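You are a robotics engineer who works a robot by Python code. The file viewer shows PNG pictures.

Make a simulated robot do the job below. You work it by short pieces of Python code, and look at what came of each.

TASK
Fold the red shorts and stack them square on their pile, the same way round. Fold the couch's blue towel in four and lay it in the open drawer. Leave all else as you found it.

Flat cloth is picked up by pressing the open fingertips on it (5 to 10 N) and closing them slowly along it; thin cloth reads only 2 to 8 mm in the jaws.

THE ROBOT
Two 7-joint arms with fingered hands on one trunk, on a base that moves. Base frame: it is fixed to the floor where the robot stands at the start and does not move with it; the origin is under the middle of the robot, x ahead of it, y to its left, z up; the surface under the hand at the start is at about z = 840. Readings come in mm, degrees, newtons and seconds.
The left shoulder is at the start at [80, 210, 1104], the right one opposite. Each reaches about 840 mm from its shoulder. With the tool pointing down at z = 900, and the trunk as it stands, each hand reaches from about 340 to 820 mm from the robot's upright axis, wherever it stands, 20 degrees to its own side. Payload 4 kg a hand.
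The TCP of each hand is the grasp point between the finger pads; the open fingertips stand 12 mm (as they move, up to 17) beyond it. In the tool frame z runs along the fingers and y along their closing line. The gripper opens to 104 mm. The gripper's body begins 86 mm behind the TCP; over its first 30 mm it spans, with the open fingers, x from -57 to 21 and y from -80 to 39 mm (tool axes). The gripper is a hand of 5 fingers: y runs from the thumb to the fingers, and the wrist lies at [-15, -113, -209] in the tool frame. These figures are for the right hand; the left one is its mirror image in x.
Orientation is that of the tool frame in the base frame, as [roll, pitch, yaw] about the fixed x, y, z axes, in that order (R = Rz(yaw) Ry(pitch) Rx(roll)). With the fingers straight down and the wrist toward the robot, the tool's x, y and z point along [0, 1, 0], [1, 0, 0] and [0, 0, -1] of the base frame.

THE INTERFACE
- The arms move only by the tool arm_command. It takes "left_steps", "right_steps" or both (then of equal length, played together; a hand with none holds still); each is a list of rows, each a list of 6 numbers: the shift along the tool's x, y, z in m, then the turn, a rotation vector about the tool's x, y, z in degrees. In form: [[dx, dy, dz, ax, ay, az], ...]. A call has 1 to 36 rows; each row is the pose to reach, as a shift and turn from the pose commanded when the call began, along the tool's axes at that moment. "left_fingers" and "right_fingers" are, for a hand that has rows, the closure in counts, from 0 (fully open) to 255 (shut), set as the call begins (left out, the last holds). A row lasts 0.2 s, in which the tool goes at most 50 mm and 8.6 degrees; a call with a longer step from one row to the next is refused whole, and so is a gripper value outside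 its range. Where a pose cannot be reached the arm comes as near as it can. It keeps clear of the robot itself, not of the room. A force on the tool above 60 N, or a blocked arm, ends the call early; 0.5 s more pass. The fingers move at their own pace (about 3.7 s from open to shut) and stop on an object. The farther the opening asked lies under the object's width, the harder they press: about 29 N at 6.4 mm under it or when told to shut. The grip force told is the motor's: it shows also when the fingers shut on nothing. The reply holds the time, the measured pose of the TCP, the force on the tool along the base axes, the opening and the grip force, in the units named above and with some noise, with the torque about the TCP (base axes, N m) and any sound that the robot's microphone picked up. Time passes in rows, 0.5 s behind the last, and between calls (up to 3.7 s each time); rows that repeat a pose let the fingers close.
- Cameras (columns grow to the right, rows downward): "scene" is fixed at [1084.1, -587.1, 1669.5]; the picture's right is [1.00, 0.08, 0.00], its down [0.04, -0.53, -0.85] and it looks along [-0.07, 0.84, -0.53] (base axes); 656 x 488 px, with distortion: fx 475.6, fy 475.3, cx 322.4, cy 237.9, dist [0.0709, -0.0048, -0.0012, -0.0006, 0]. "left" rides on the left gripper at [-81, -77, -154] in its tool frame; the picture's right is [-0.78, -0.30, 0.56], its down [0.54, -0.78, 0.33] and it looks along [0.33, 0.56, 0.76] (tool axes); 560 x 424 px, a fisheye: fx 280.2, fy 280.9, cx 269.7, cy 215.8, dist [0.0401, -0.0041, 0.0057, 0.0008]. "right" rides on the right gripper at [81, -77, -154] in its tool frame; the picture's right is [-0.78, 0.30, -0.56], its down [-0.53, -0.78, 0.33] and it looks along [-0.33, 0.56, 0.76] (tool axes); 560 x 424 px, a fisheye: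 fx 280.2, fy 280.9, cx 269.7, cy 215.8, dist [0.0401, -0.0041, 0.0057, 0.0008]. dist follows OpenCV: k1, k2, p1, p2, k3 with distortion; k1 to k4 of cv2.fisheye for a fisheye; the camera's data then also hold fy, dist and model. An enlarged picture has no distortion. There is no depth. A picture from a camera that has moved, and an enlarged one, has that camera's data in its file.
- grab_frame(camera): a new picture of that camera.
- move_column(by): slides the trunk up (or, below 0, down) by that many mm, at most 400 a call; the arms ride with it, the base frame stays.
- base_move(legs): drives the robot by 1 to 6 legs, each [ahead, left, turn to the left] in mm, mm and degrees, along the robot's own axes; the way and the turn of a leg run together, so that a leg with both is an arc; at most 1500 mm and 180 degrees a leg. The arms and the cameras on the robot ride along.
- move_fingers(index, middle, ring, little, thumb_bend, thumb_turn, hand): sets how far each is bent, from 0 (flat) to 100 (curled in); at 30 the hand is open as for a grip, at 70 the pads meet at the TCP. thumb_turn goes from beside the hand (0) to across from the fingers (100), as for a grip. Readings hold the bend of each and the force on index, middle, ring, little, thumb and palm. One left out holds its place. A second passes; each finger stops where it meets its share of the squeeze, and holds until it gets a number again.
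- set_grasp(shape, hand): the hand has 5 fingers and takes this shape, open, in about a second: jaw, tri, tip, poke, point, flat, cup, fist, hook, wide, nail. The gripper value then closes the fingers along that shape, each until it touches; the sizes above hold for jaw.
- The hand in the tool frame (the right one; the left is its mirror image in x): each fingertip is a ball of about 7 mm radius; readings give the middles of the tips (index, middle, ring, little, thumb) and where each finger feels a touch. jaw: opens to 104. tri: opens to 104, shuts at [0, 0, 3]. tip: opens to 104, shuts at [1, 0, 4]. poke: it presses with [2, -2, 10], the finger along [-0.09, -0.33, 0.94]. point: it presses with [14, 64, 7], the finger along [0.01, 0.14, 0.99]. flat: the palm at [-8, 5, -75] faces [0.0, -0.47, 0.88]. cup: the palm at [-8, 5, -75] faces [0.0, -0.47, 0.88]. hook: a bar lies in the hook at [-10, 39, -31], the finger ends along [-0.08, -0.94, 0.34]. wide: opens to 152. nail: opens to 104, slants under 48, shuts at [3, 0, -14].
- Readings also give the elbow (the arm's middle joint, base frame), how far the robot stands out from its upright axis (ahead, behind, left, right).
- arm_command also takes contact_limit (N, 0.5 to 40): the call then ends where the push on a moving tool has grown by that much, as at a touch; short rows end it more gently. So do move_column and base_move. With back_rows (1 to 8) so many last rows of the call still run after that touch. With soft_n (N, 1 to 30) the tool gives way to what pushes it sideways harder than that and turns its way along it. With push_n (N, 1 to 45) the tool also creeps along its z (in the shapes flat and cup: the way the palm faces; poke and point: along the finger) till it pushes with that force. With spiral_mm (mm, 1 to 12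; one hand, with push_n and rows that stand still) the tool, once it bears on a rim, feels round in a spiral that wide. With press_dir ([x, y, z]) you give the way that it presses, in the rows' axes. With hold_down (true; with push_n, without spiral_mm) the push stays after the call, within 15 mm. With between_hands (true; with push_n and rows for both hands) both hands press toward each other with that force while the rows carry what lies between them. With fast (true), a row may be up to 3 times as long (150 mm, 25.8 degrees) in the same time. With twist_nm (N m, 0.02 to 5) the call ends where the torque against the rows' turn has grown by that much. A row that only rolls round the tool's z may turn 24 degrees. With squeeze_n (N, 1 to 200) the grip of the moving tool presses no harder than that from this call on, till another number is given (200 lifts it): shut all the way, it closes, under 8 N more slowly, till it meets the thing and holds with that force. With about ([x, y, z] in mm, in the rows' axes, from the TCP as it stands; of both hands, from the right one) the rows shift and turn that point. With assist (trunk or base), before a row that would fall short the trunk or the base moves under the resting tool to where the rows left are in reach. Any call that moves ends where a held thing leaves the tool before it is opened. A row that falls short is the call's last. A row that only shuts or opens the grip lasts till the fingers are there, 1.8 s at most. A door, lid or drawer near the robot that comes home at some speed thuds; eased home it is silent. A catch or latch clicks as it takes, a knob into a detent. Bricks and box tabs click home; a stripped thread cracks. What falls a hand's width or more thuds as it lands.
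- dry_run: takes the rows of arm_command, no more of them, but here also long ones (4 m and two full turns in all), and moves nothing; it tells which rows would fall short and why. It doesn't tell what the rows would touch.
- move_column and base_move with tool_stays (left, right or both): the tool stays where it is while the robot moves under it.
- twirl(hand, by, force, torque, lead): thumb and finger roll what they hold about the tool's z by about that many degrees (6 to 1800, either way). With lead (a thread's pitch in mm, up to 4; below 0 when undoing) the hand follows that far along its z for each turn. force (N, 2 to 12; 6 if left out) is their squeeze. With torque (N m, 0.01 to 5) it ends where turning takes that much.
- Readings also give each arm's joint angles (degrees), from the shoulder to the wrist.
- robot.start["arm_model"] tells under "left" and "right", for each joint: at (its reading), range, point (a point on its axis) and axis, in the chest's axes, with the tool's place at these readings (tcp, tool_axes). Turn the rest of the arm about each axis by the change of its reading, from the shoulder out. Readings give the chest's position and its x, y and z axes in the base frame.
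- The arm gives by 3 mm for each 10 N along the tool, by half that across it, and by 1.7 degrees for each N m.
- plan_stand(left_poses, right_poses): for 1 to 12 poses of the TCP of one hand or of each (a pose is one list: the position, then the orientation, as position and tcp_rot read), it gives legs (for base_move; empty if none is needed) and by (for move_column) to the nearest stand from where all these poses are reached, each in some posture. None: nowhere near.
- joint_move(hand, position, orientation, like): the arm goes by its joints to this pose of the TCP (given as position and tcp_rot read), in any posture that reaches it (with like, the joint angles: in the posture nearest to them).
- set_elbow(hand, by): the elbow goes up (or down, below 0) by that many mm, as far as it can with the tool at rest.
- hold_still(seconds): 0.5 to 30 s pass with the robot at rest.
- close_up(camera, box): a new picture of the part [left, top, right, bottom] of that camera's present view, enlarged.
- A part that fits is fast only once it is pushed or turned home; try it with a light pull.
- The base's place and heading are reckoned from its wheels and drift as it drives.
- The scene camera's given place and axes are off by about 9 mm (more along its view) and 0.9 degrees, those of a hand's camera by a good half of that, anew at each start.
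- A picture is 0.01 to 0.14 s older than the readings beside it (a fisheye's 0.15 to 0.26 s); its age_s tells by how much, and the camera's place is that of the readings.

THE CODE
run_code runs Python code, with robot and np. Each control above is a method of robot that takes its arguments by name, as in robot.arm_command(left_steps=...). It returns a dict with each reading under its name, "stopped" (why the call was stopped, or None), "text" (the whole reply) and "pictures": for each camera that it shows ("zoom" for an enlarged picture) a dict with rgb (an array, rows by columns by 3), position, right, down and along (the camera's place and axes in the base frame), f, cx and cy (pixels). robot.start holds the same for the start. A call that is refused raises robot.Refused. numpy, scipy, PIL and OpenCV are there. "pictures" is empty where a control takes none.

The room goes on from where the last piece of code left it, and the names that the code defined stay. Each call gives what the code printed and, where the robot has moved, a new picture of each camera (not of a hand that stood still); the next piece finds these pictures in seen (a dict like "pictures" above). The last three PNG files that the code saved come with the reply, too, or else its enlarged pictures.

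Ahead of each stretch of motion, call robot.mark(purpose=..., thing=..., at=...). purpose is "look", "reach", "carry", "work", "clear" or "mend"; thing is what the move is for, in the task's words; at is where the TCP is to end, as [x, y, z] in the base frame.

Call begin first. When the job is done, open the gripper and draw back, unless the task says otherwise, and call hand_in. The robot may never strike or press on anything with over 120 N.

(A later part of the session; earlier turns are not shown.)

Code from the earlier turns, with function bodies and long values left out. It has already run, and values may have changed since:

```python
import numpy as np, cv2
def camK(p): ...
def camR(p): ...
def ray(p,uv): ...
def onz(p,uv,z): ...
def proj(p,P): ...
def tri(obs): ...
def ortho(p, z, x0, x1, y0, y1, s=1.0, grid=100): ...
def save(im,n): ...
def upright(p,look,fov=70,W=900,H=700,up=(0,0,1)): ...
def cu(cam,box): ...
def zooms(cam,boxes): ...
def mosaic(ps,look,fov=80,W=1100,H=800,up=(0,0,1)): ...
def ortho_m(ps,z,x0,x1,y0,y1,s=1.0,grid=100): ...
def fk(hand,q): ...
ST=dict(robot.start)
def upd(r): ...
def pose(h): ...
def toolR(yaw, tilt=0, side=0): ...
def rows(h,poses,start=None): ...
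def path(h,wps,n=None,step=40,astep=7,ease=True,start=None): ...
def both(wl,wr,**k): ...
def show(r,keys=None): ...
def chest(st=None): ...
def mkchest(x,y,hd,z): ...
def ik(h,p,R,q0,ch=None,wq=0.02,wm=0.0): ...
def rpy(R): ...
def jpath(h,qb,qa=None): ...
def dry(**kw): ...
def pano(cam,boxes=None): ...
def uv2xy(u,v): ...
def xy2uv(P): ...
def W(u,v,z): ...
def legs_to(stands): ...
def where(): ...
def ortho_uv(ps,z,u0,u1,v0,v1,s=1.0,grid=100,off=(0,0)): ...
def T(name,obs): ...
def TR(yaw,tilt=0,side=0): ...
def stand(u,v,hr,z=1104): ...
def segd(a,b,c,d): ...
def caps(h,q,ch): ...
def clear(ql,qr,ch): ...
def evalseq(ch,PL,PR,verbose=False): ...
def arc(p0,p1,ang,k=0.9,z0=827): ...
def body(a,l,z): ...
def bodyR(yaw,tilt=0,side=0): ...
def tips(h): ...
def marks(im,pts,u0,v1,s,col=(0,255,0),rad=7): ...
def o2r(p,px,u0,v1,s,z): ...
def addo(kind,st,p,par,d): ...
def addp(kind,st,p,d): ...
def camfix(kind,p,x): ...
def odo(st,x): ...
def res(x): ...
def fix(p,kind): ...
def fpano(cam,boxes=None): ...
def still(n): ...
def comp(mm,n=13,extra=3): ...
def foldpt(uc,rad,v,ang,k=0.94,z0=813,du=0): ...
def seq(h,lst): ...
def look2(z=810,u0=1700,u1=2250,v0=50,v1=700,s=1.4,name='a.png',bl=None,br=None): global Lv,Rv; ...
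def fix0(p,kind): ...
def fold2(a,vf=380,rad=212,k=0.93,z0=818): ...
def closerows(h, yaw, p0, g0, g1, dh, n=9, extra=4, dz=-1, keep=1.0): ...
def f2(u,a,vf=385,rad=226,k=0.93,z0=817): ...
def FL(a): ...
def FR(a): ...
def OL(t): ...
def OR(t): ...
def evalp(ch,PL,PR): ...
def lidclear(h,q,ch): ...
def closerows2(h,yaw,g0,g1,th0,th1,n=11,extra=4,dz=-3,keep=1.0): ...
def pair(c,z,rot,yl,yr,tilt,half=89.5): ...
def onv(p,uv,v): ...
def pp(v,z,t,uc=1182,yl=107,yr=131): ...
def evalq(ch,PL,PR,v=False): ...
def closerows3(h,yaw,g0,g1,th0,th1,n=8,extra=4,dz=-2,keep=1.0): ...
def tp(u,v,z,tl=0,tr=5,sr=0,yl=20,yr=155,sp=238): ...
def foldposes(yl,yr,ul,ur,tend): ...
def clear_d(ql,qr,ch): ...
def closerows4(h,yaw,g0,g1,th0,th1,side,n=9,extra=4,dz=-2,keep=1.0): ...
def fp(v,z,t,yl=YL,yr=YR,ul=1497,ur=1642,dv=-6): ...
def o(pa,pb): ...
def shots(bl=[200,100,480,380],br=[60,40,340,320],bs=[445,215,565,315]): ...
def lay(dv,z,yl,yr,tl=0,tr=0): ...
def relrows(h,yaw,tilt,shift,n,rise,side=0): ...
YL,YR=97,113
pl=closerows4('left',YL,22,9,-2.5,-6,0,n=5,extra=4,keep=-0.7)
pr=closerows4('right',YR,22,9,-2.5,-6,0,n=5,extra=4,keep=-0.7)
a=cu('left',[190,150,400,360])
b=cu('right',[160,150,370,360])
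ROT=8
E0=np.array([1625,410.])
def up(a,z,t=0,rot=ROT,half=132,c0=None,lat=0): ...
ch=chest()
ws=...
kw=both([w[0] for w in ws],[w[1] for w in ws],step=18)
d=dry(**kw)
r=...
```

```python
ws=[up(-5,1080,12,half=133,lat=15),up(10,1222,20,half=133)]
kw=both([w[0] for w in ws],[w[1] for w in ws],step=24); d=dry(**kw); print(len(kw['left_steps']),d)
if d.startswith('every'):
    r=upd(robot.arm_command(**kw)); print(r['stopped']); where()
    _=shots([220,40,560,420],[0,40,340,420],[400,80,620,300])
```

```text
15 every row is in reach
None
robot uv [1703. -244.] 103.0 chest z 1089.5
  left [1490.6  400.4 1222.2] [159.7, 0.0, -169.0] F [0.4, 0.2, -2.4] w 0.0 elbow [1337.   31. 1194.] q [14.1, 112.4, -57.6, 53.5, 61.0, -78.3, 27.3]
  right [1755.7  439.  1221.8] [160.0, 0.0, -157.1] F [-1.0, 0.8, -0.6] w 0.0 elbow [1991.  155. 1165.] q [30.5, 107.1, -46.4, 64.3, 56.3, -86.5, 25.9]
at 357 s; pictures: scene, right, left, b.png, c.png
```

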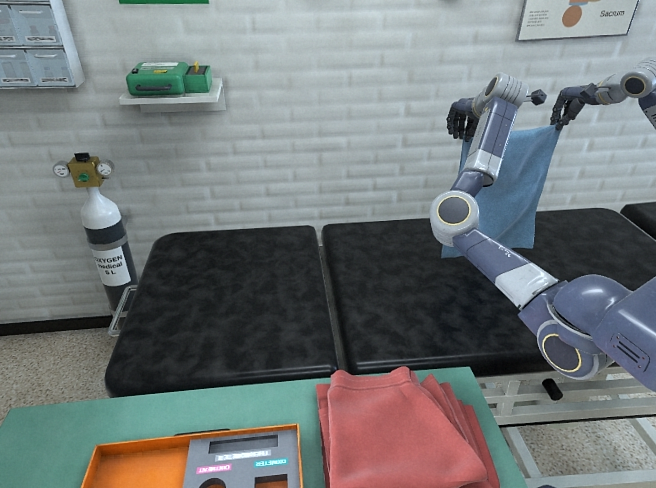

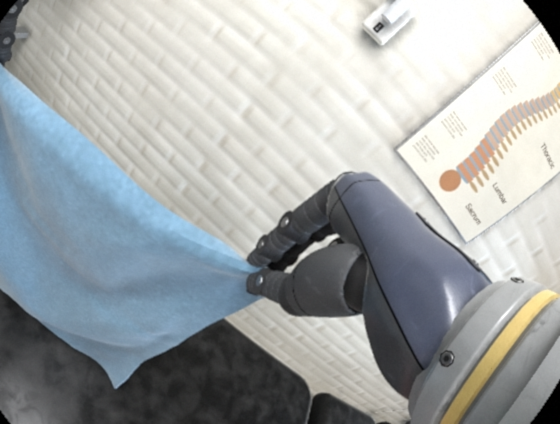

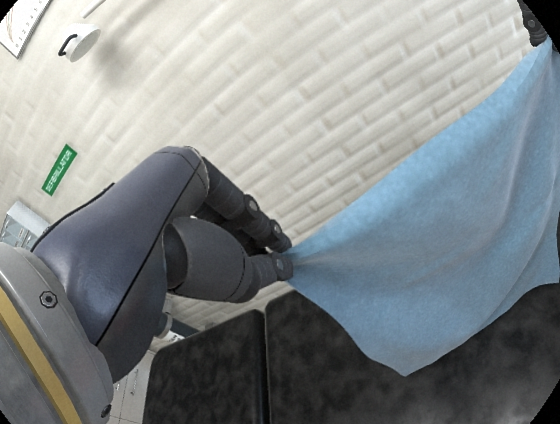

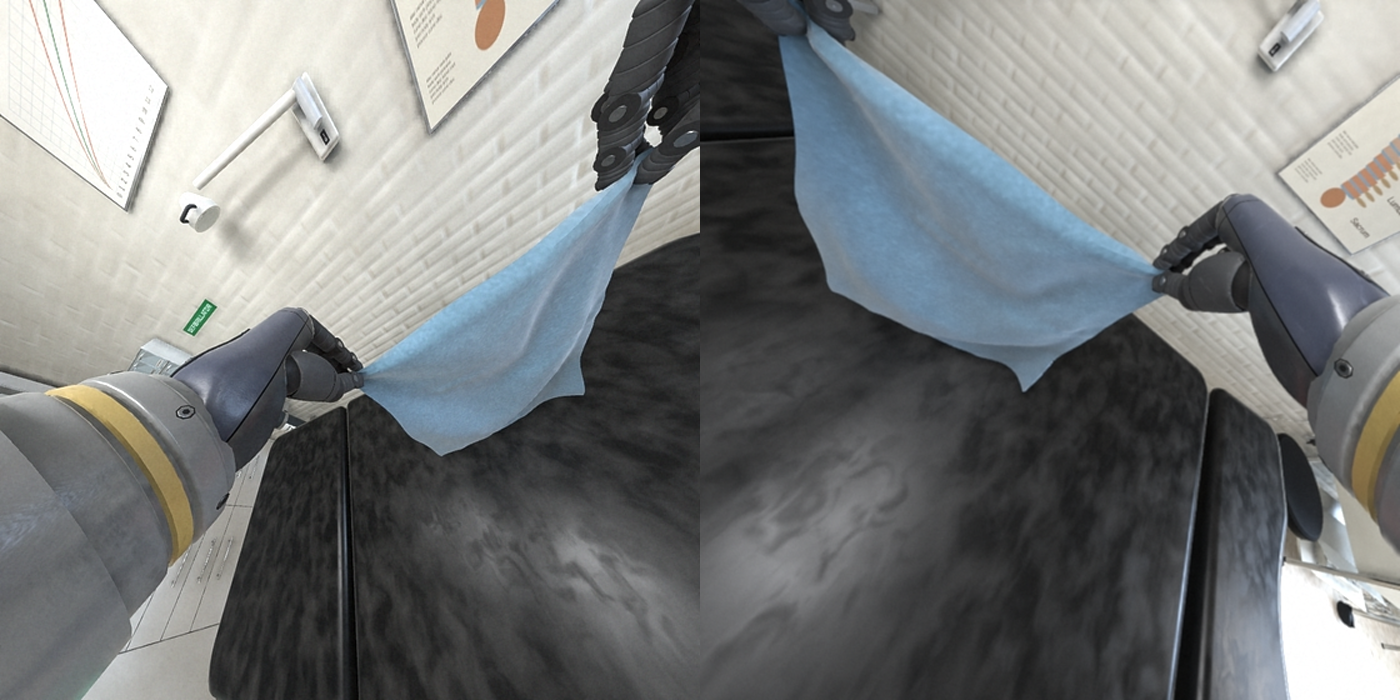

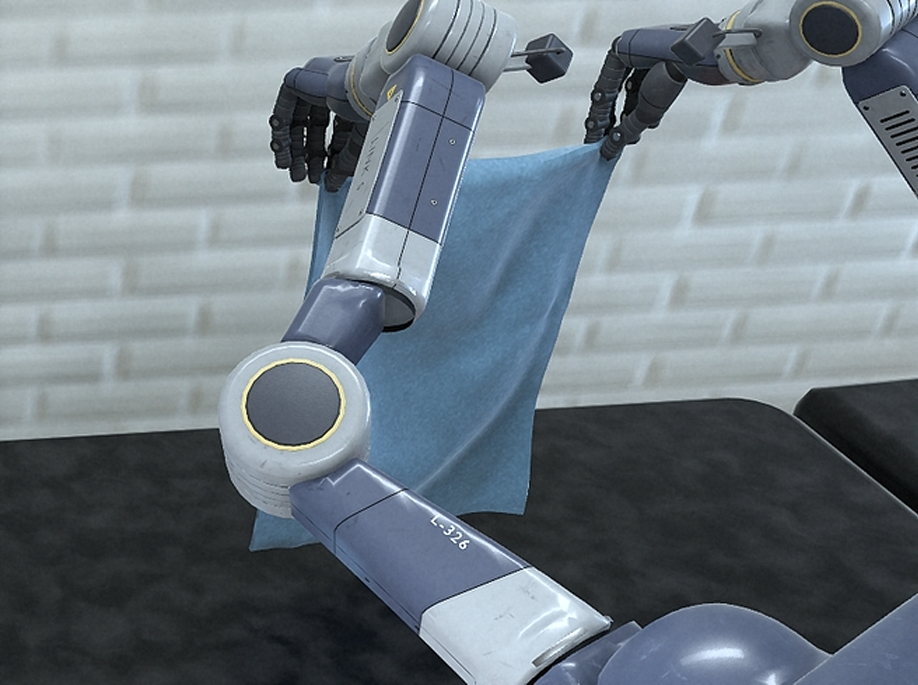

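```python
A=fix(_[0],'left'); B=fix(_[1],'right'); C=fix(_[2],'scene')
print(A['rgb'].shape,B['rgb'].shape,C['rgb'].shape)
fa=lambda x,y:(x*A['rgb'].shape[1]/700,y*A['rgb'].shape[0]/700); fb=lambda x,y:((x-700)*B['rgb'].shape[1]/700,y*B['rgb'].shape[0]/700); fc=lambda x,y:(x/1.4,y/1.4)
T('low left',[(A,fa(441,456)),(B,fb(829,288)),(C,fc(249,551))])
T('low right',[(A,fa(584,394)),(B,fb(1026,391)),(C,fc(524,515))])
T('low left',[(A,fa(441,456)),(B,fb(829,288))])
T('low right',[(A,fa(584,394)),(B,fb(1026,391))])
```

```text
(560, 560, 3) (560, 560, 3) (489, 656, 3)
low left [1463.  396.  837.] [9.8, 8.7, 1.9]
low right [1764.  433.  831.] [9.2, 10.9, 4.1]
low left [1479.  387.  880.] [7.1, 7.1]
low right [1762.  429.  846.] [9.7, 9.7]
at 357 s; pictures: none, as the robot has not moved
```

```python
H=135
ws=[up(0,1196,19,half=H),up(-40,1150,17,half=H),up(-120,1072,12,half=H),up(-195,1003,7,half=H),up(-203,982,5,half=H),up(-180,965,4,half=H),up(-125,930,2,half=H),up(-80,885,0,half=H)]
kw=both([w[0] for w in ws],[w[1] for w in ws],step=22); d=dry(**kw); print(len(kw['left_steps']),d)
if d.startswith('every'):
    robot.mark(purpose='work',thing='blue towel',at=[float(a) for a in up(-30,820,-4,half=H)[1][0]])
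    r=upd(robot.arm_command(**kw)); print(r['stopped']); where()
    look2(805,1430,1880,130,540,1.5)
    c=cu('scene',[440,190,620,335]); save(c['rgb'],'b.png')
```

```text
27 every row is in reach
None
robot uv [1703. -244.] 103.0 chest z 1089.4
  left [1503.8  311.   885.3] [179.9, 0.4, -168.8] F [0.6, -0.2, -1.9] w 0.0 elbow [1273.   -2. 1031.] q [27.8, 79.5, -77.5, 87.6, 52.0, -75.6, 47.3]
  right [1769.3  349.6  885. ] [-179.8, -0.1, -157.2] F [-1.0, 0.5, 0.0] w 0.0 elbow [2064.  111.  998.] q [46.7, 73.3, -73.2, 97.3, 49.3, -81.0, 42.9]
at 365 s; pictures: scene, right, left, a.png, b.png
```

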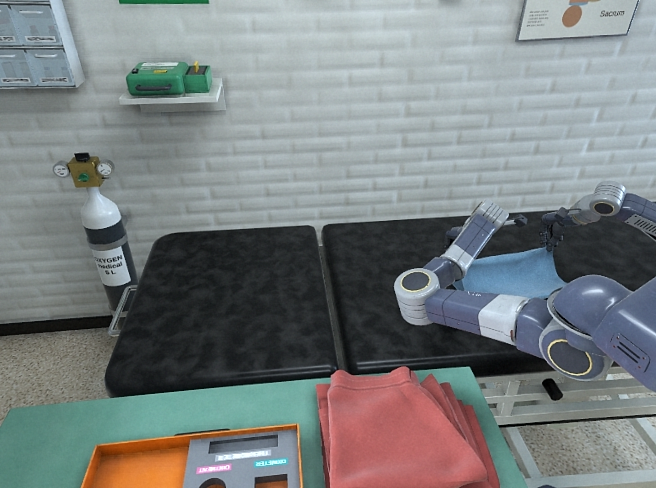

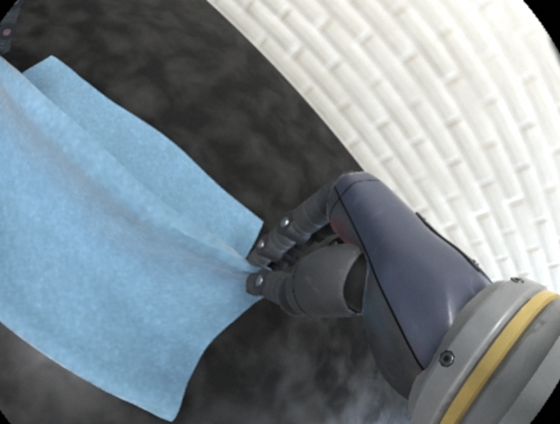

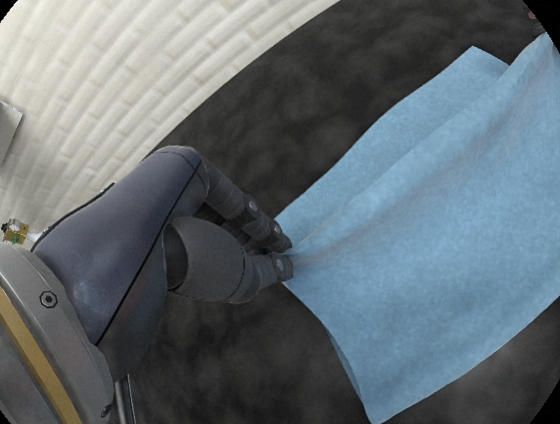

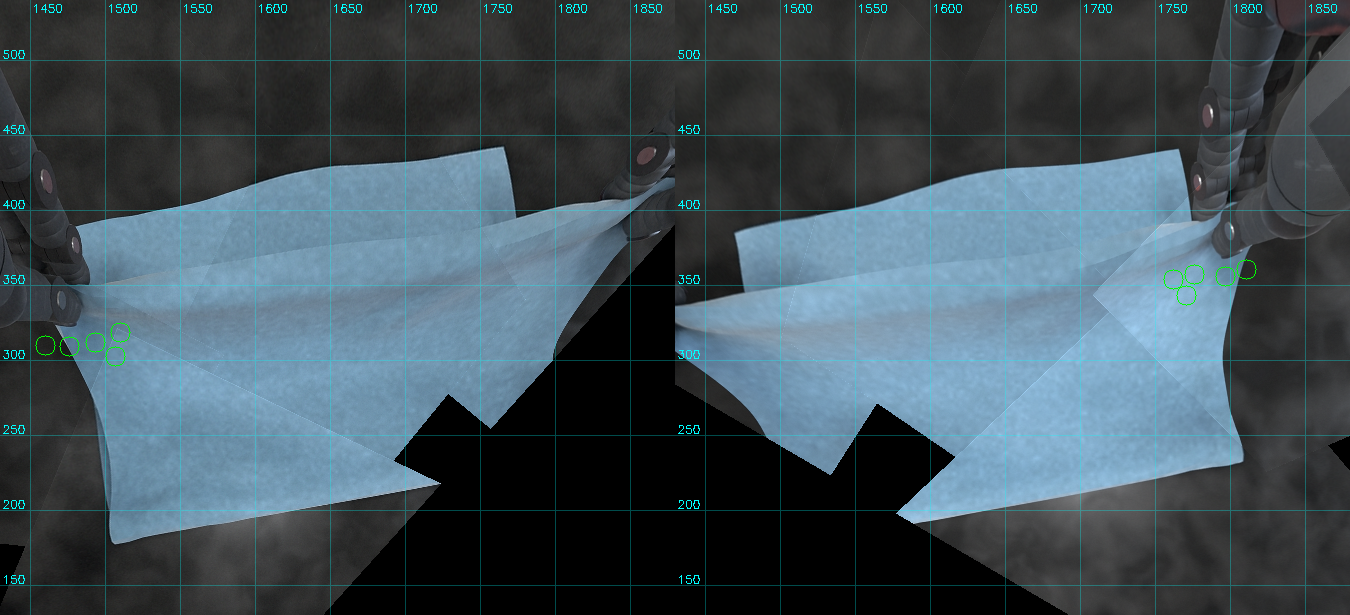

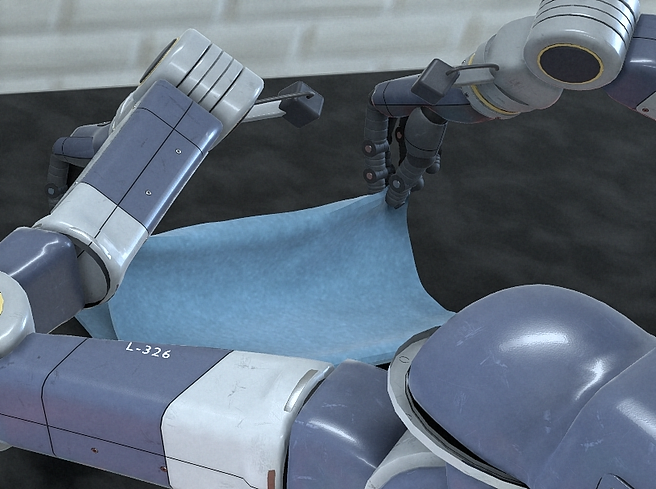

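```python
s_=np.array([-0.186,0.983]); fl=np.array([1487.4,362.8]); fr=np.array([1752.5,409.9])
def at(a,z,t): return (W(*(fl+a*s_),z),TR(95,t)),(W(*(fr+a*s_),z),TR(106,t))
ws=[at(-25,858,-2),at(-6,832,-5),at(1,821,-6)]
kw=both([w[0] for w in ws],[w[1] for w in ws],step=12); d=dry(**kw); print(len(kw['left_steps']),d)
if d.startswith('every'):
    r=upd(robot.arm_command(**kw)); print(r['stopped']); where()
    look2(808,1430,1880,130,540,1.5)
    a=cu('left',[190,150,400,360]); b=cu('right',[160,150,370,360]); save(np.hstack([a['rgb'],b['rgb']]),'b.png')
```

```text
10 every row is in reach
None
robot uv [1703. -244.] 103.0 chest z 1090.5
  left [1487.9  363.8  820.9] [-173.7, 0.1, -166.2] F [1.8, 1.2, -1.7] w 0.0 elbow [1310.   23. 1013.] q [19.0, 75.9, -78.1, 65.3, 53.4, -69.7, 38.6]
  right [1752.5  410.8  821.1] [-174.1, 0.1, -154.9] F [-1.6, -0.6, -0.8] w 0.0 elbow [2021.  135.  991.] q [36.6, 71.5, -75.1, 74.4, 51.7, -71.7, 32.0]
at 368 s; pictures: scene, right, left, a.png, b.png
```

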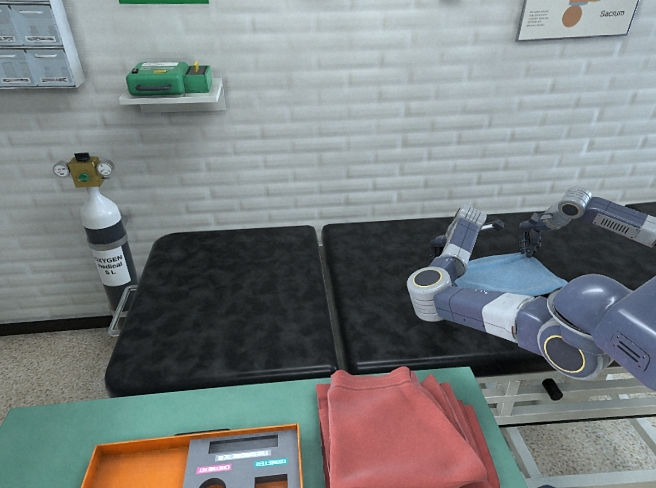

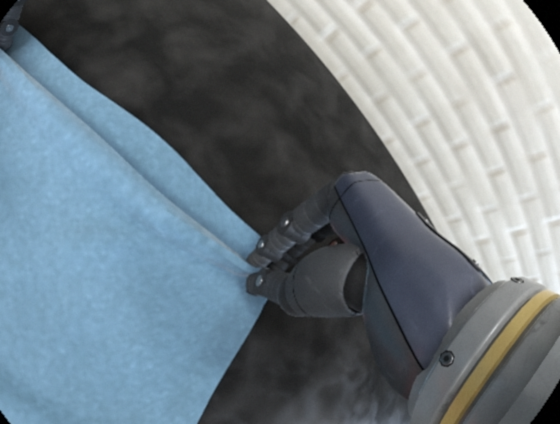

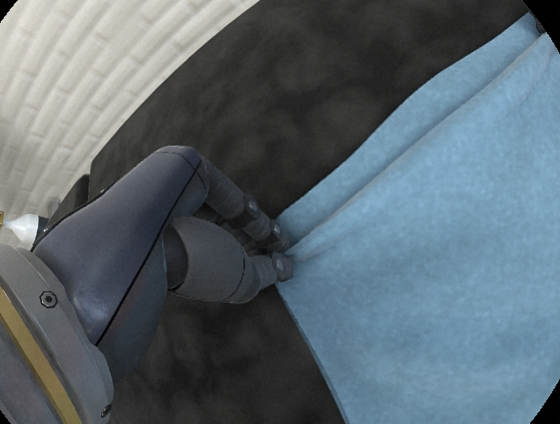

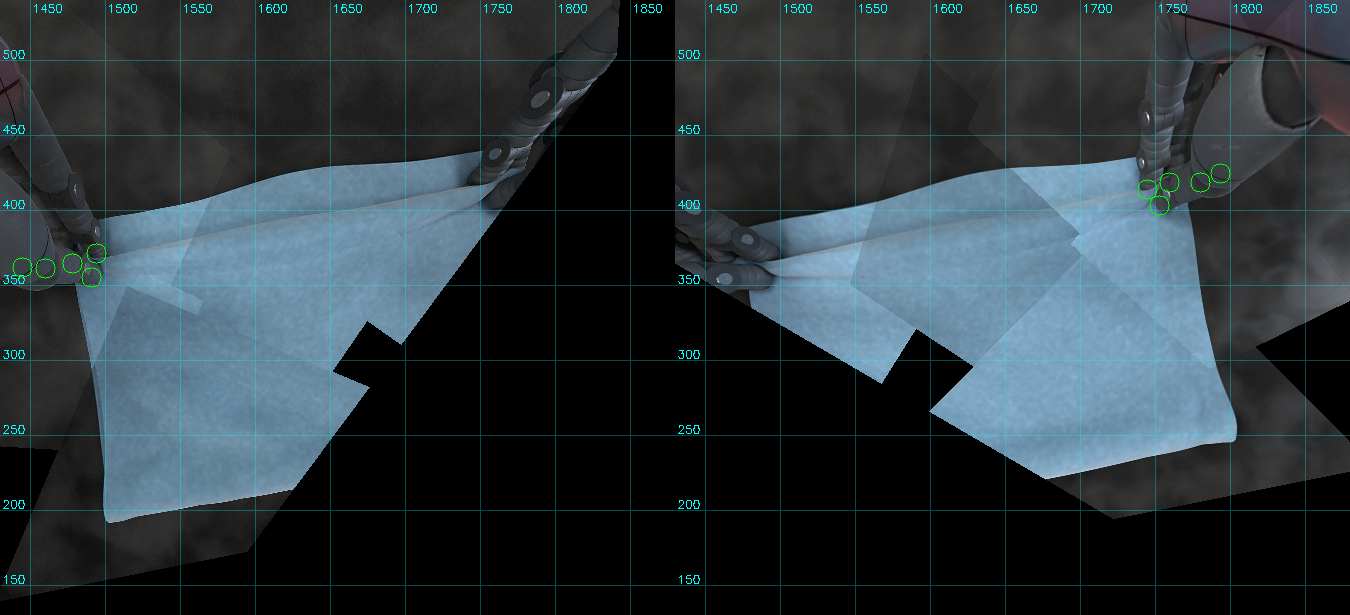

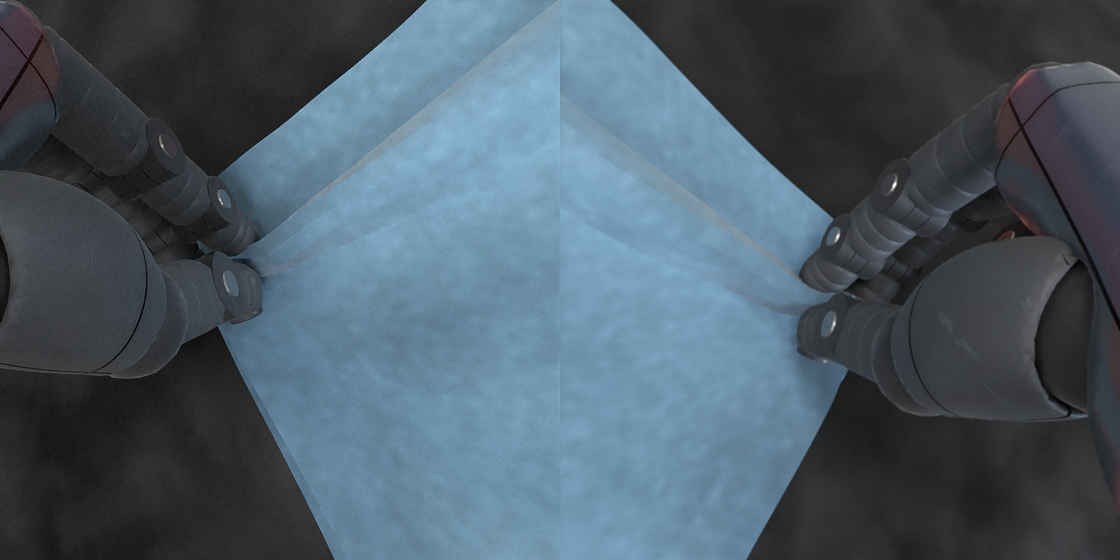

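```python
pl=relrows('left',95,-6,14,8,0); pr=relrows('right',106,-6,14,8,0)
def upz(p,dz,da=0): return (p[0]+np.array([0,0,dz]),p[1])
pl+=[upz(pl[-1],z) for z in (6,18,34)]; pr+=[upz(pr[-1],z) for z in (6,18,34)]
kw=dict(left_steps=rows('left',pl),right_steps=rows('right',pr)); d=dry(**kw); print(d)
robot.mark(purpose='clear',thing='blue towel',at=[float(a) for a in pr[-1][0]])
r=upd(robot.arm_command(left_fingers=140,right_fingers=140,**kw)); print(r['stopped']); where()
look2(808,1430,1880,130,540,1.5)
a=cu('left',[190,150,400,360]); b=cu('right',[160,150,370,360]); save(np.hstack([a['rgb'],b['rgb']]),'b.png')
```

```text
every row is in reach
None
robot uv [1703. -244.] 103.0 chest z 1089.7
  left [1487.   378.2  854.8] [-174.0, -0.2, -166.1] F [1.2, 0.8, -2.4] w 47.2 elbow [1317.   34. 1035.] q [16.8, 80.3, -76.5, 61.6, 56.7, -71.5, 36.4]
  right [1748.2  424.1  855.7] [-174.2, 0.1, -154.8] F [-1.0, -0.1, -1.3] w 47.6 elbow [2010.  145. 1008.] q [33.9, 75.4, -71.5, 71.0, 54.2, -74.7, 29.9]
at 370 s; pictures: scene, right, left, a.png, b.png
```

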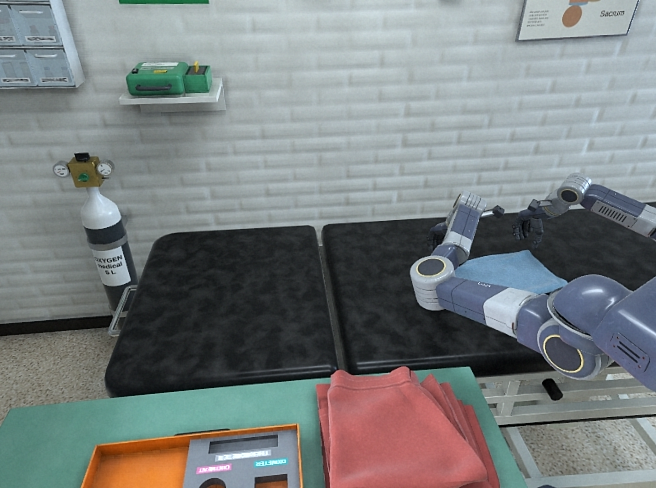

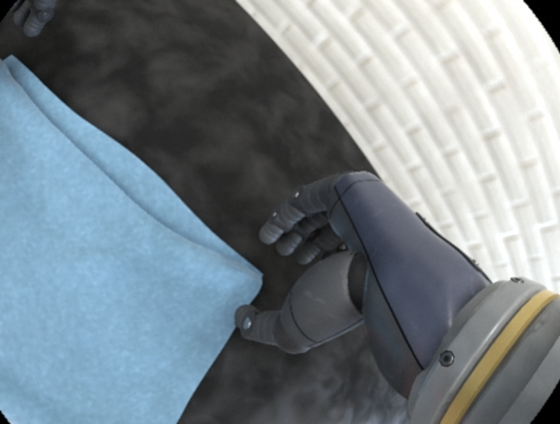

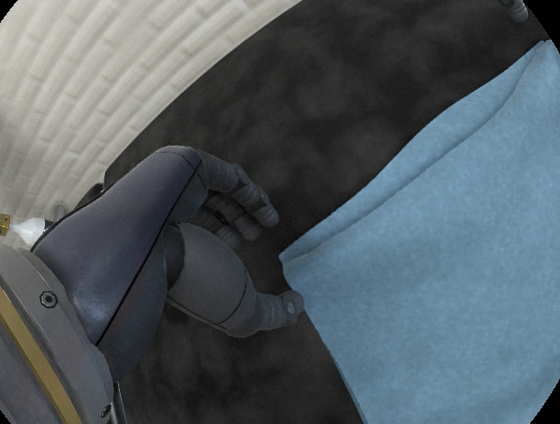

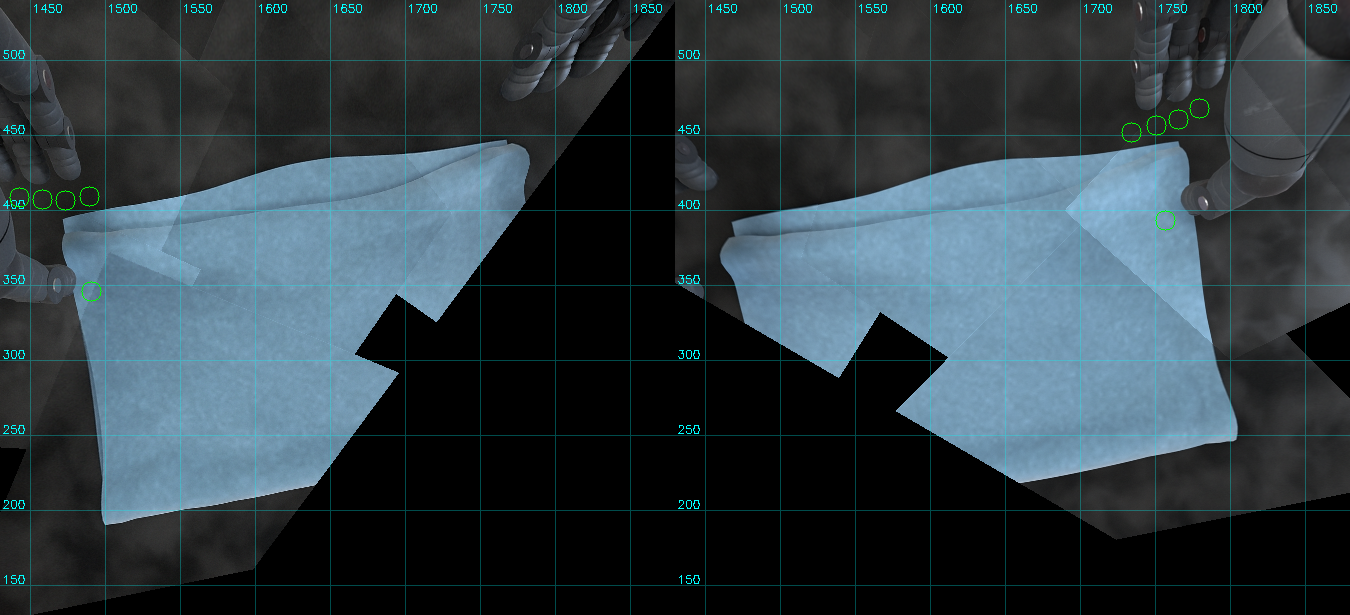

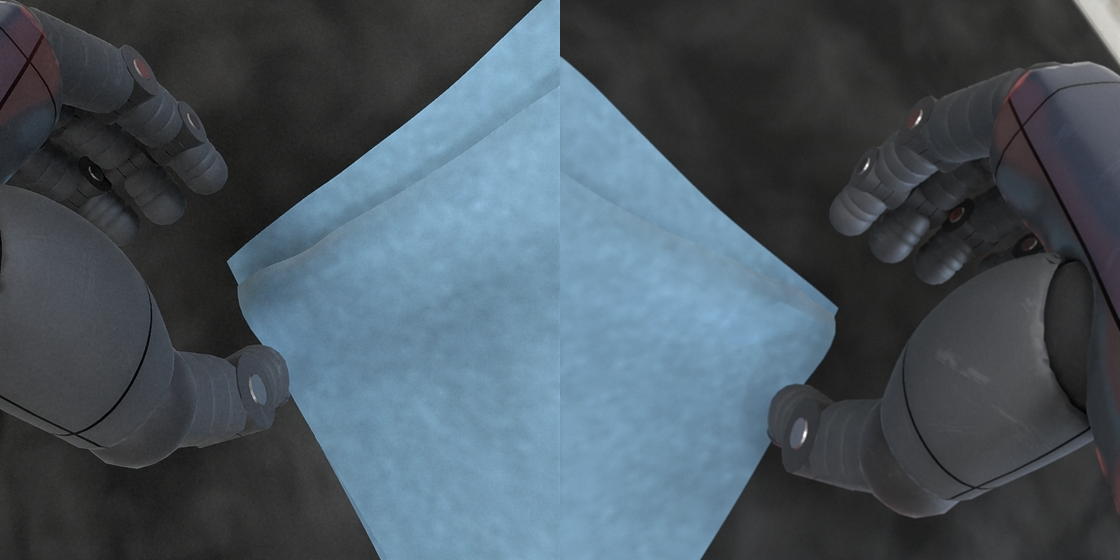

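```python
MN=np.array([1651.5,218.5]); MD=np.array([np.cos(np.radians(99.3)),np.sin(np.radians(99.3))])
gl=MN+26*MD; gr=MN+157*MD; YL,YR=13,185; print(gl,gr)
wl=[(W(1520,340,885),TR(72,-3)),(W(1590,270,890),TR(35,0)),(W(*gl,865),TR(YL+2,0)),(W(*gl,838),TR(YL,0))]
wr=[(W(1730,418,885),TR(128,-3)),(W(1675,398,890),TR(163,0)),(W(*gr,865),TR(YR-2,0)),(W(*gr,838),TR(YR,0))]
n=20; pl=path('left',wl,n=n); pr=path('right',wr,n=n)
print(evalq(chest(),pl[::2]+[pl[-1]],pr[::2]+[pr[-1]]))
kw=dict(left_steps=rows('left',pl),right_steps=rows('right',pr)); d=dry(**kw); print(d)
if d.startswith('every'):
    robot.mark(purpose='reach',thing='blue towel',at=[float(a) for a in W(*gr,820)])
    r=upd(robot.arm_command(left_fingers=130,right_fingers=130,**kw)); print(r['stopped']); where()
    print(xy2uv(tips('left')).round(),xy2uv(tips('right')).round())
    look2(809,1430,1880,130,540,1.5)
    c=cu('scene',[440,190,620,335]); save(c['rgb'],'b.png')
```

```text
[1647.29830065  244.15824863] [1626.12820009  373.43634748]
{'err': 0, 'el': 45.5, 'clear': 39, 'marg': 36.4}
every row is in reach
None
robot uv [1703. -244.] 103.0 chest z 1089.9
  left [1647.   244.4  836.9] [-179.9, -0.2, 112.1] F [0.3, -0.3, -0.8] w 50.4 elbow [1327.   22.  981.] q [16.4, 69.9, -72.4, 76.6, 87.2, -70.9, -36.9]
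  right [1626.2  373.8  837.8] [179.9, -0.4, -75.9] F [-0.4, -0.1, -0.4] w 50.4 elbow [1925.  166.  996.] q [16.6, 73.6, -60.6, 45.8, 89.7, -79.1, -60.2]
[[1681.  246.  833.]
 [1675.  262.  832.]
 [1673.  277.  837.]
 [1671.  295.  850.]
 [1615.  237.  834.]] [[1595.  365.  834.]
 [1594.  382.  834.]
 [1591.  398.  838.]
 [1588.  413.  849.]
 [1659.  376.  836.]]
at 375 s; pictures: scene, right, left, a.png, b.png
```

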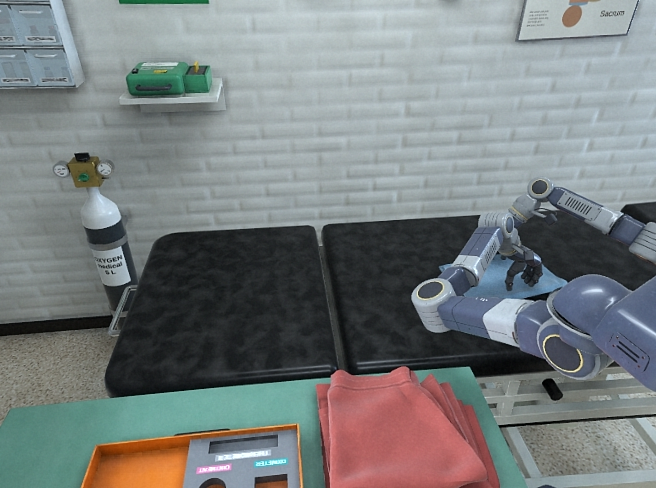

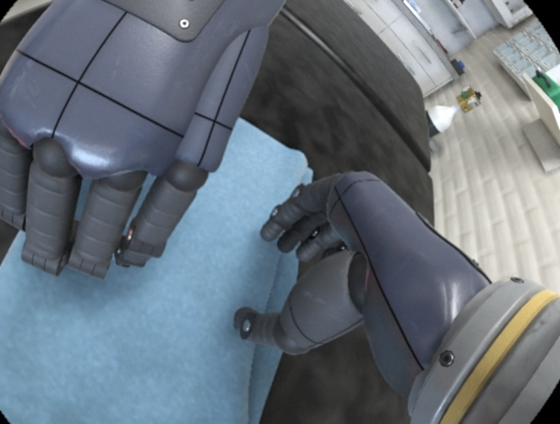

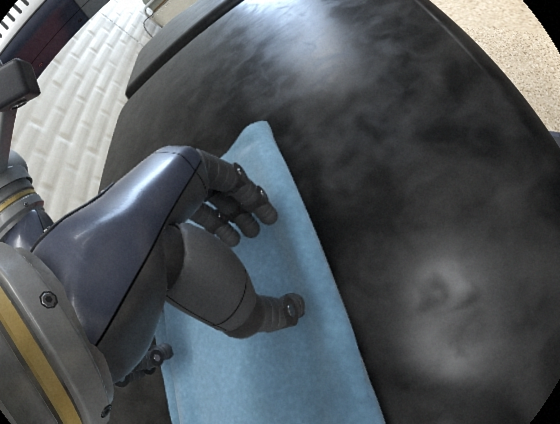

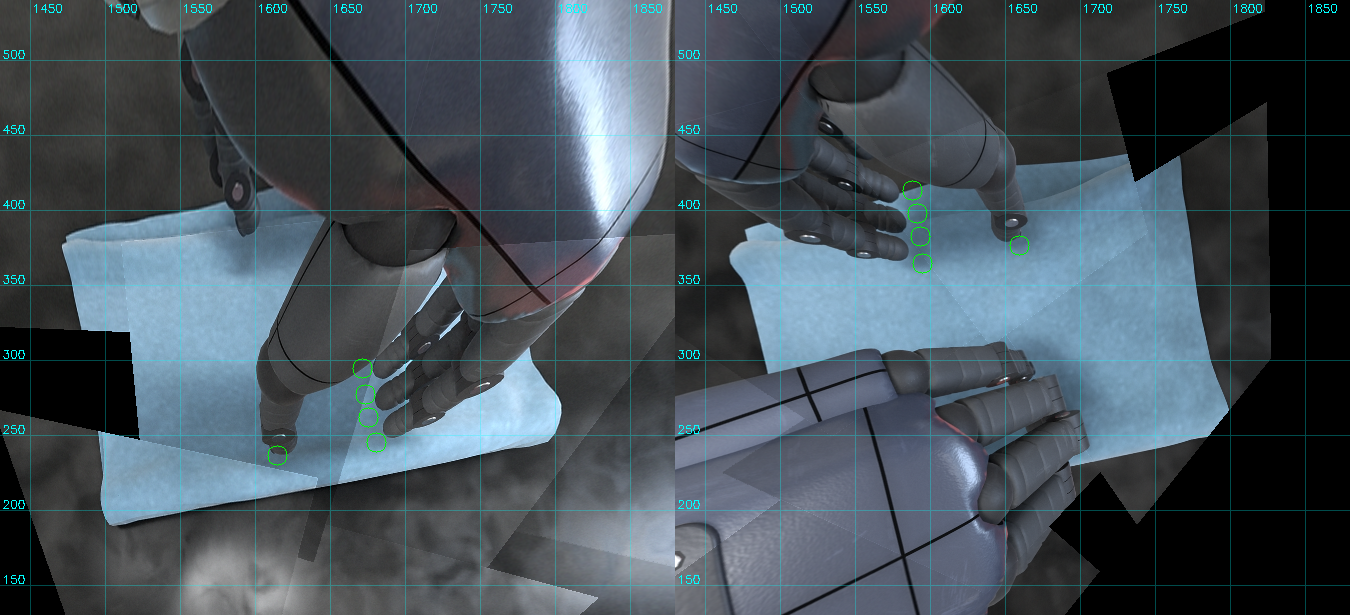

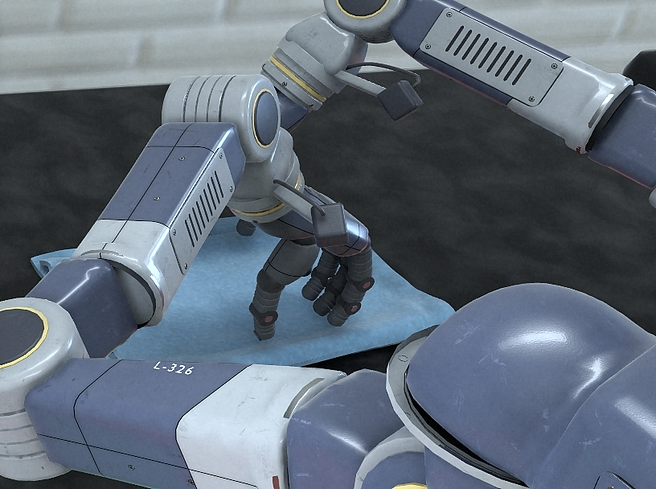

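```python
pl=[(W(1646.5,244,832),TR(YL,1.3))]*8; pr=[(W(1625,372,832),TR(YR,1.3))]*8
r=upd(robot.arm_command(left_steps=rows('left',pl),right_steps=rows('right',pr),push_n=7)); print(r['stopped']); where()
print(xy2uv(tips('left')).round(),xy2uv(tips('right')).round())
pl=closerows4('left',YL,33,12,1.3,2.5,0,n=8,extra=4,dz=-1,keep=0); pr=closerows4('right',YR,33,12,1.3,2.5,0,n=8,extra=4,dz=-1,keep=0)
kw=dict(left_steps=rows('left',pl),right_steps=rows('right',pr))
if max(ST['left_position'][2],ST['right_position'][2])<823:
    robot.mark(purpose='work',thing='blue towel',at=[float(a) for a in pr[-1][0]])
    r=upd(robot.arm_command(left_fingers=255,right_fingers=255,push_n=8,**kw)); print(r['stopped']); where()
    for h in('left','right'): print(ST[h+'_fingertips'],xy2uv(tips(h)).round())
a=cu('left',[190,150,400,360]); b=cu('right',[160,150,370,360]); save(np.hstack([a['rgb'],b['rgb']]),'b.png')
c=cu('scene',[450,225,590,330]); save(c['rgb'],'c.png')
```

```text
None
robot uv [1703. -244.] 103.0 chest z 1090.0
  left [1646.7  243.6  816.8] [178.7, -0.2, 112.1] F [0.1, -0.7, 6.8] w 50.8 elbow [1327.   15.  966.] q [17.3, 66.6, -72.9, 76.1, 86.2, -68.9, -39.5]
  right [1624.2  371.9  816. ] [178.7, 0.3, -76.4] F [-0.1, 0.4, 7.2] w 50.8 elbow [1927.  161.  981.] q [17.1, 70.5, -60.5, 46.5, 88.6, -76.3, -61.7]
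[[1679.  245.  813.]
 [1675.  261.  813.]
 [1673.  277.  818.]
 [1671.  294.  830.]
 [1613.  236.  813.]] [[1593.  363.  813.]
 [1592.  381.  813.]
 [1589.  396.  817.]
 [1587.  412.  828.]
 [1658.  375.  812.]]
None
robot uv [1703. -244.] 103.0 chest z 1089.9
  left [1646.5  244.8  817.2] [177.4, 0.1, 111.8] F [0.4, -0.3, 7.2] w 0.0 elbow [1326.   13.  962.] q [17.5, 66.0, -72.2, 75.5, 87.1, -68.8, -41.2]
  right [1624.3  371.5  816.8] [177.5, -0.1, -76.0] F [0.4, -1.4, 7.3] w 0.0 elbow [1927.  160.  979.] q [17.1, 70.2, -59.6, 45.7, 89.5, -76.8, -62.9]
[[-6.3, 4.2, 5.4], [12.5, 2.8, 4.3], [28.1, 0.4, 0.9], [43.1, 1.6, -11.7], [-0.3, -14.8, 3.5]] [[1652.  240.  812.]
 [1647.  258.  813.]
 [1641.  272.  816.]
 [1638.  287.  829.]
 [1632.  241.  813.]]
[[5.6, 4.4, 5.6], [-11.0, 4.8, 4.5], [-26.4, 0.1, 0.6], [-43.5, 2.2, -12.5], [0.8, -14.8, 2.6]] [[1620.  365.  811.]
 [1618.  382.  812.]
 [1622.  398.  816.]
 [1619.  415.  829.]
 [1639.  372.  814.]]
at 380 s; pictures: scene, right, left, b.png, c.png
```

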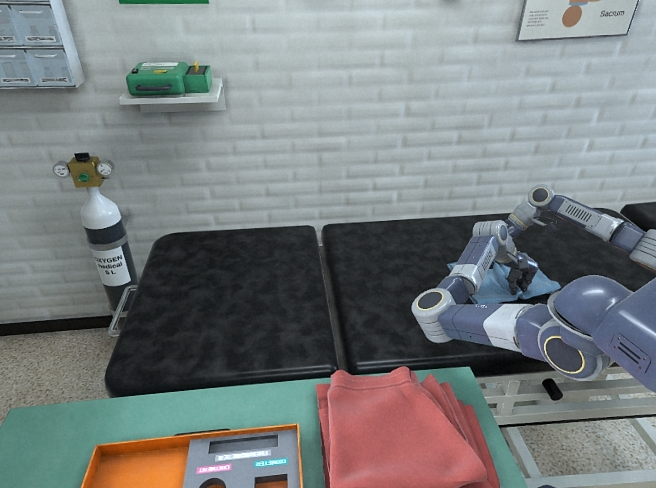

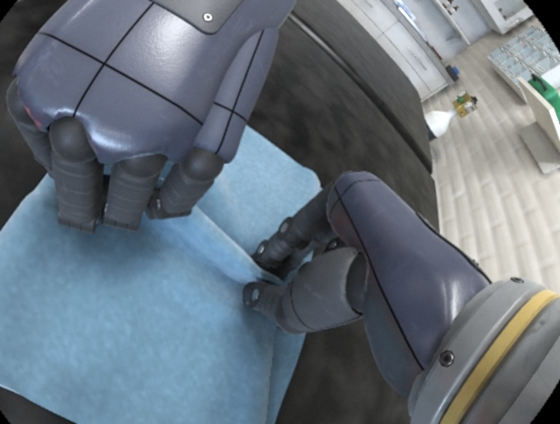

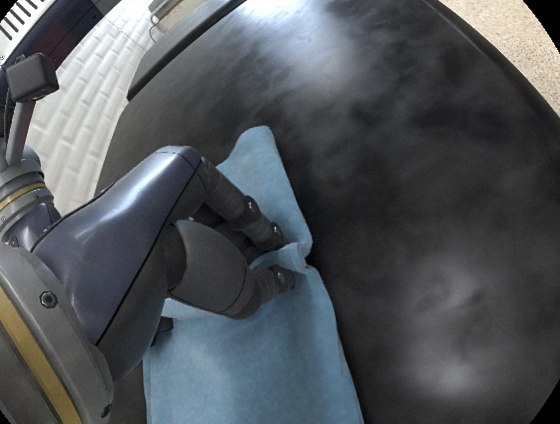

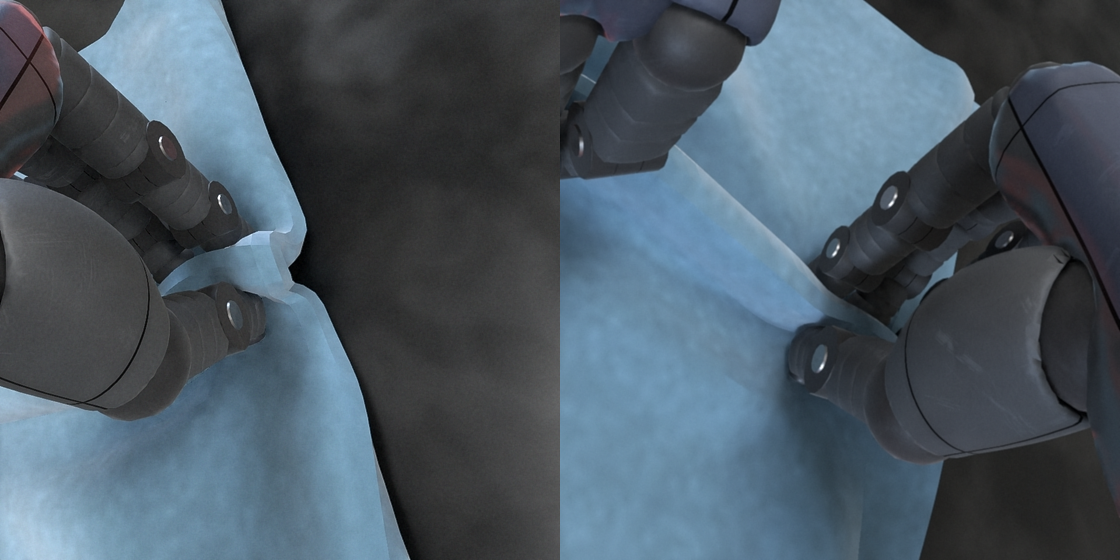

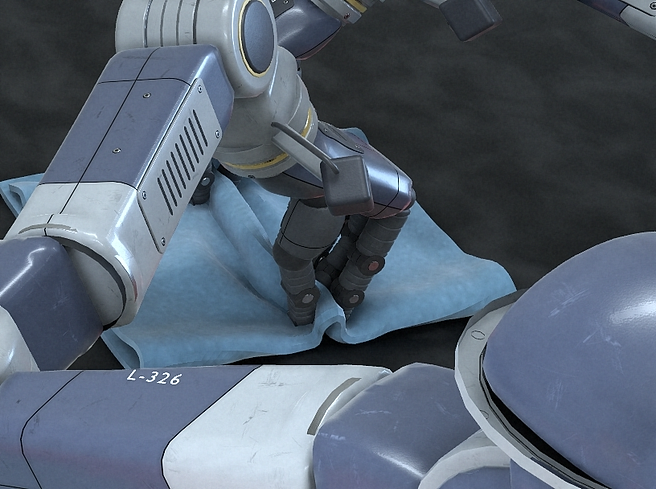

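```python
gl=np.array([1646.5,244.5]); gr=np.array([1624.3,371.5])
kw=both([(W(*gl,872),TR(YL,1))],[(W(*gr,872),TR(YR,1))],step=12); d=dry(**kw); print(d)
robot.mark(purpose='work',thing='blue towel',at=[float(a) for a in W(*gr,1000)])
r=upd(robot.arm_command(**kw)); print(r['stopped']); where()
a=cu('left',[140,100,440,400]); b=cu('right',[130,110,430,410]); save(np.hstack([a['rgb'],b['rgb']]),'b.png')
c=cu('scene',[450,215,590,320]); save(c['rgb'],'c.png')
```

```text
every row is in reach
None
robot uv [1703. -244.] 103.0 chest z 1089.8
  left [1646.4  244.6  868.5] [179.1, 0.0, 112.2] F [0.1, 4.4, -3.1] w 0.0 elbow [1326.   26.  990.] q [16.1, 71.8, -68.6, 77.2, 88.3, -74.3, -35.5]
  right [1624.8  371.   868.1] [179.2, 0.0, -76.0] F [0.4, -1.7, -0.9] w 0.0 elbow [1926.  169. 1003.] q [16.9, 75.3, -58.0, 48.2, 89.0, -81.6, -57.6]
at 381 s; pictures: scene, right, left, b.png, c.png
```

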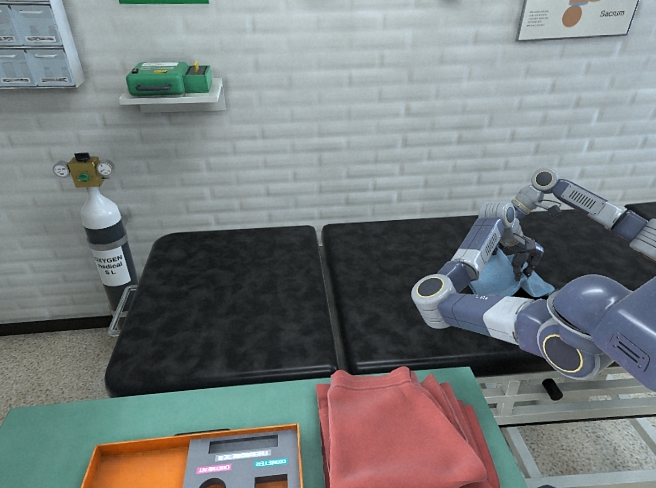

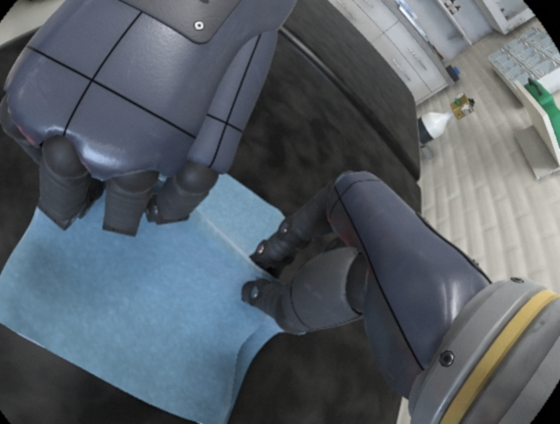

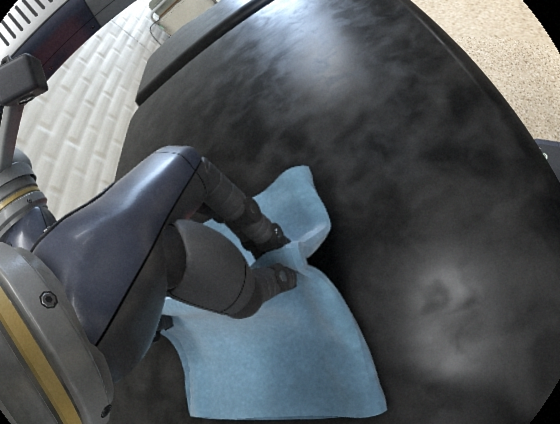

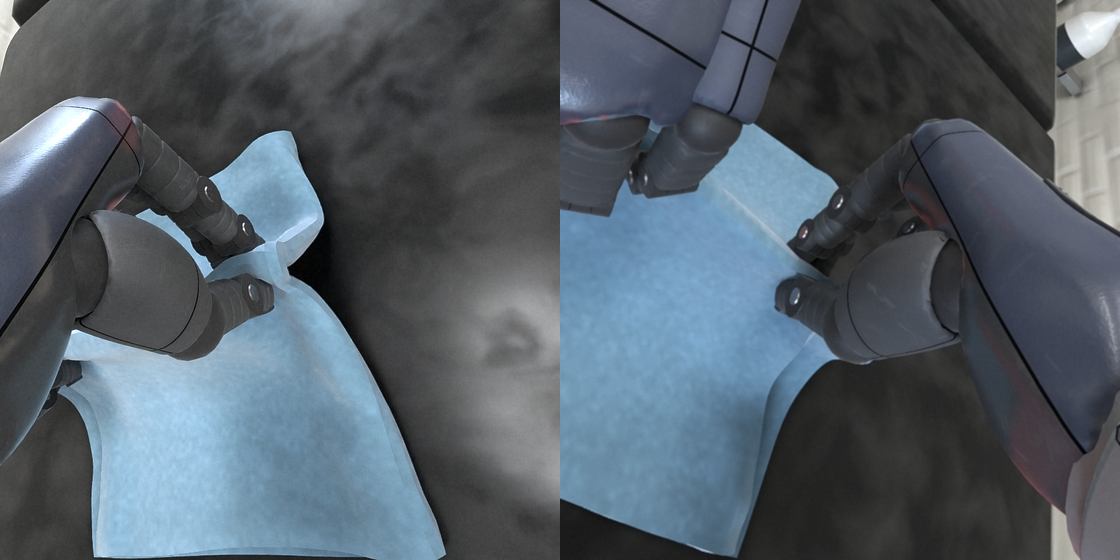

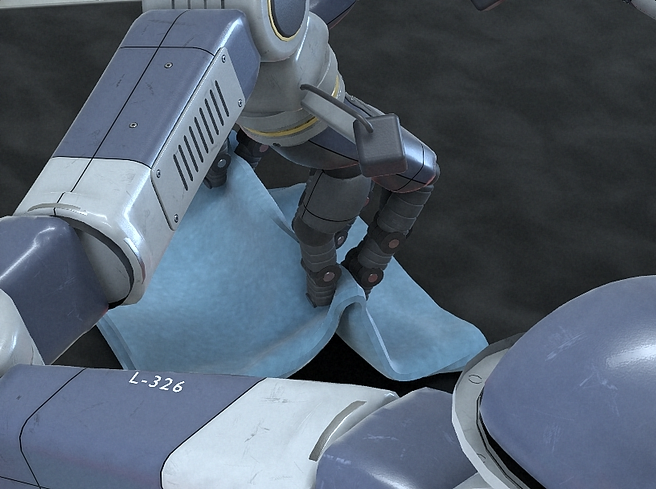

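```python
kw=both([(W(*(gl+[0,1]),1010),TR(YL,1))],[(W(*gr,1010),TR(YR,1))],step=18); d=dry(**kw); print(d)
r=upd(robot.arm_command(**kw)); print(r['stopped']); where()
a=cu('left',[140,100,464,424]); b=cu('right',[30,100,354,424]); save(np.hstack([a['rgb'],b['rgb']]),'b.png')
c=cu('scene',[440,170,620,320]); save(cv2.resize(c['rgb'],None,fx=1.4,fy=1.4),'c.png')
```

```text
every row is in reach
None
robot uv [1703. -244.] 103.0 chest z 1089.4
  left [1646.9  245.4 1010.1] [179.1, 0.1, 112.1] F [-0.1, 1.9, -2.4] w 0.0 elbow [1338.   52. 1072.] q [12.1, 88.6, -59.2, 71.7, 97.9, -85.9, -29.4]
  right [1624.1  372.  1009.8] [178.6, 0.0, -76.1] F [0.2, -3.0, -1.0] w 0.0 elbow [1909.  183. 1084.] q [13.7, 91.3, -52.8, 41.6, 93.8, -92.5, -52.1]
at 386 s; pictures: scene, right, left, b.png, c.png
```

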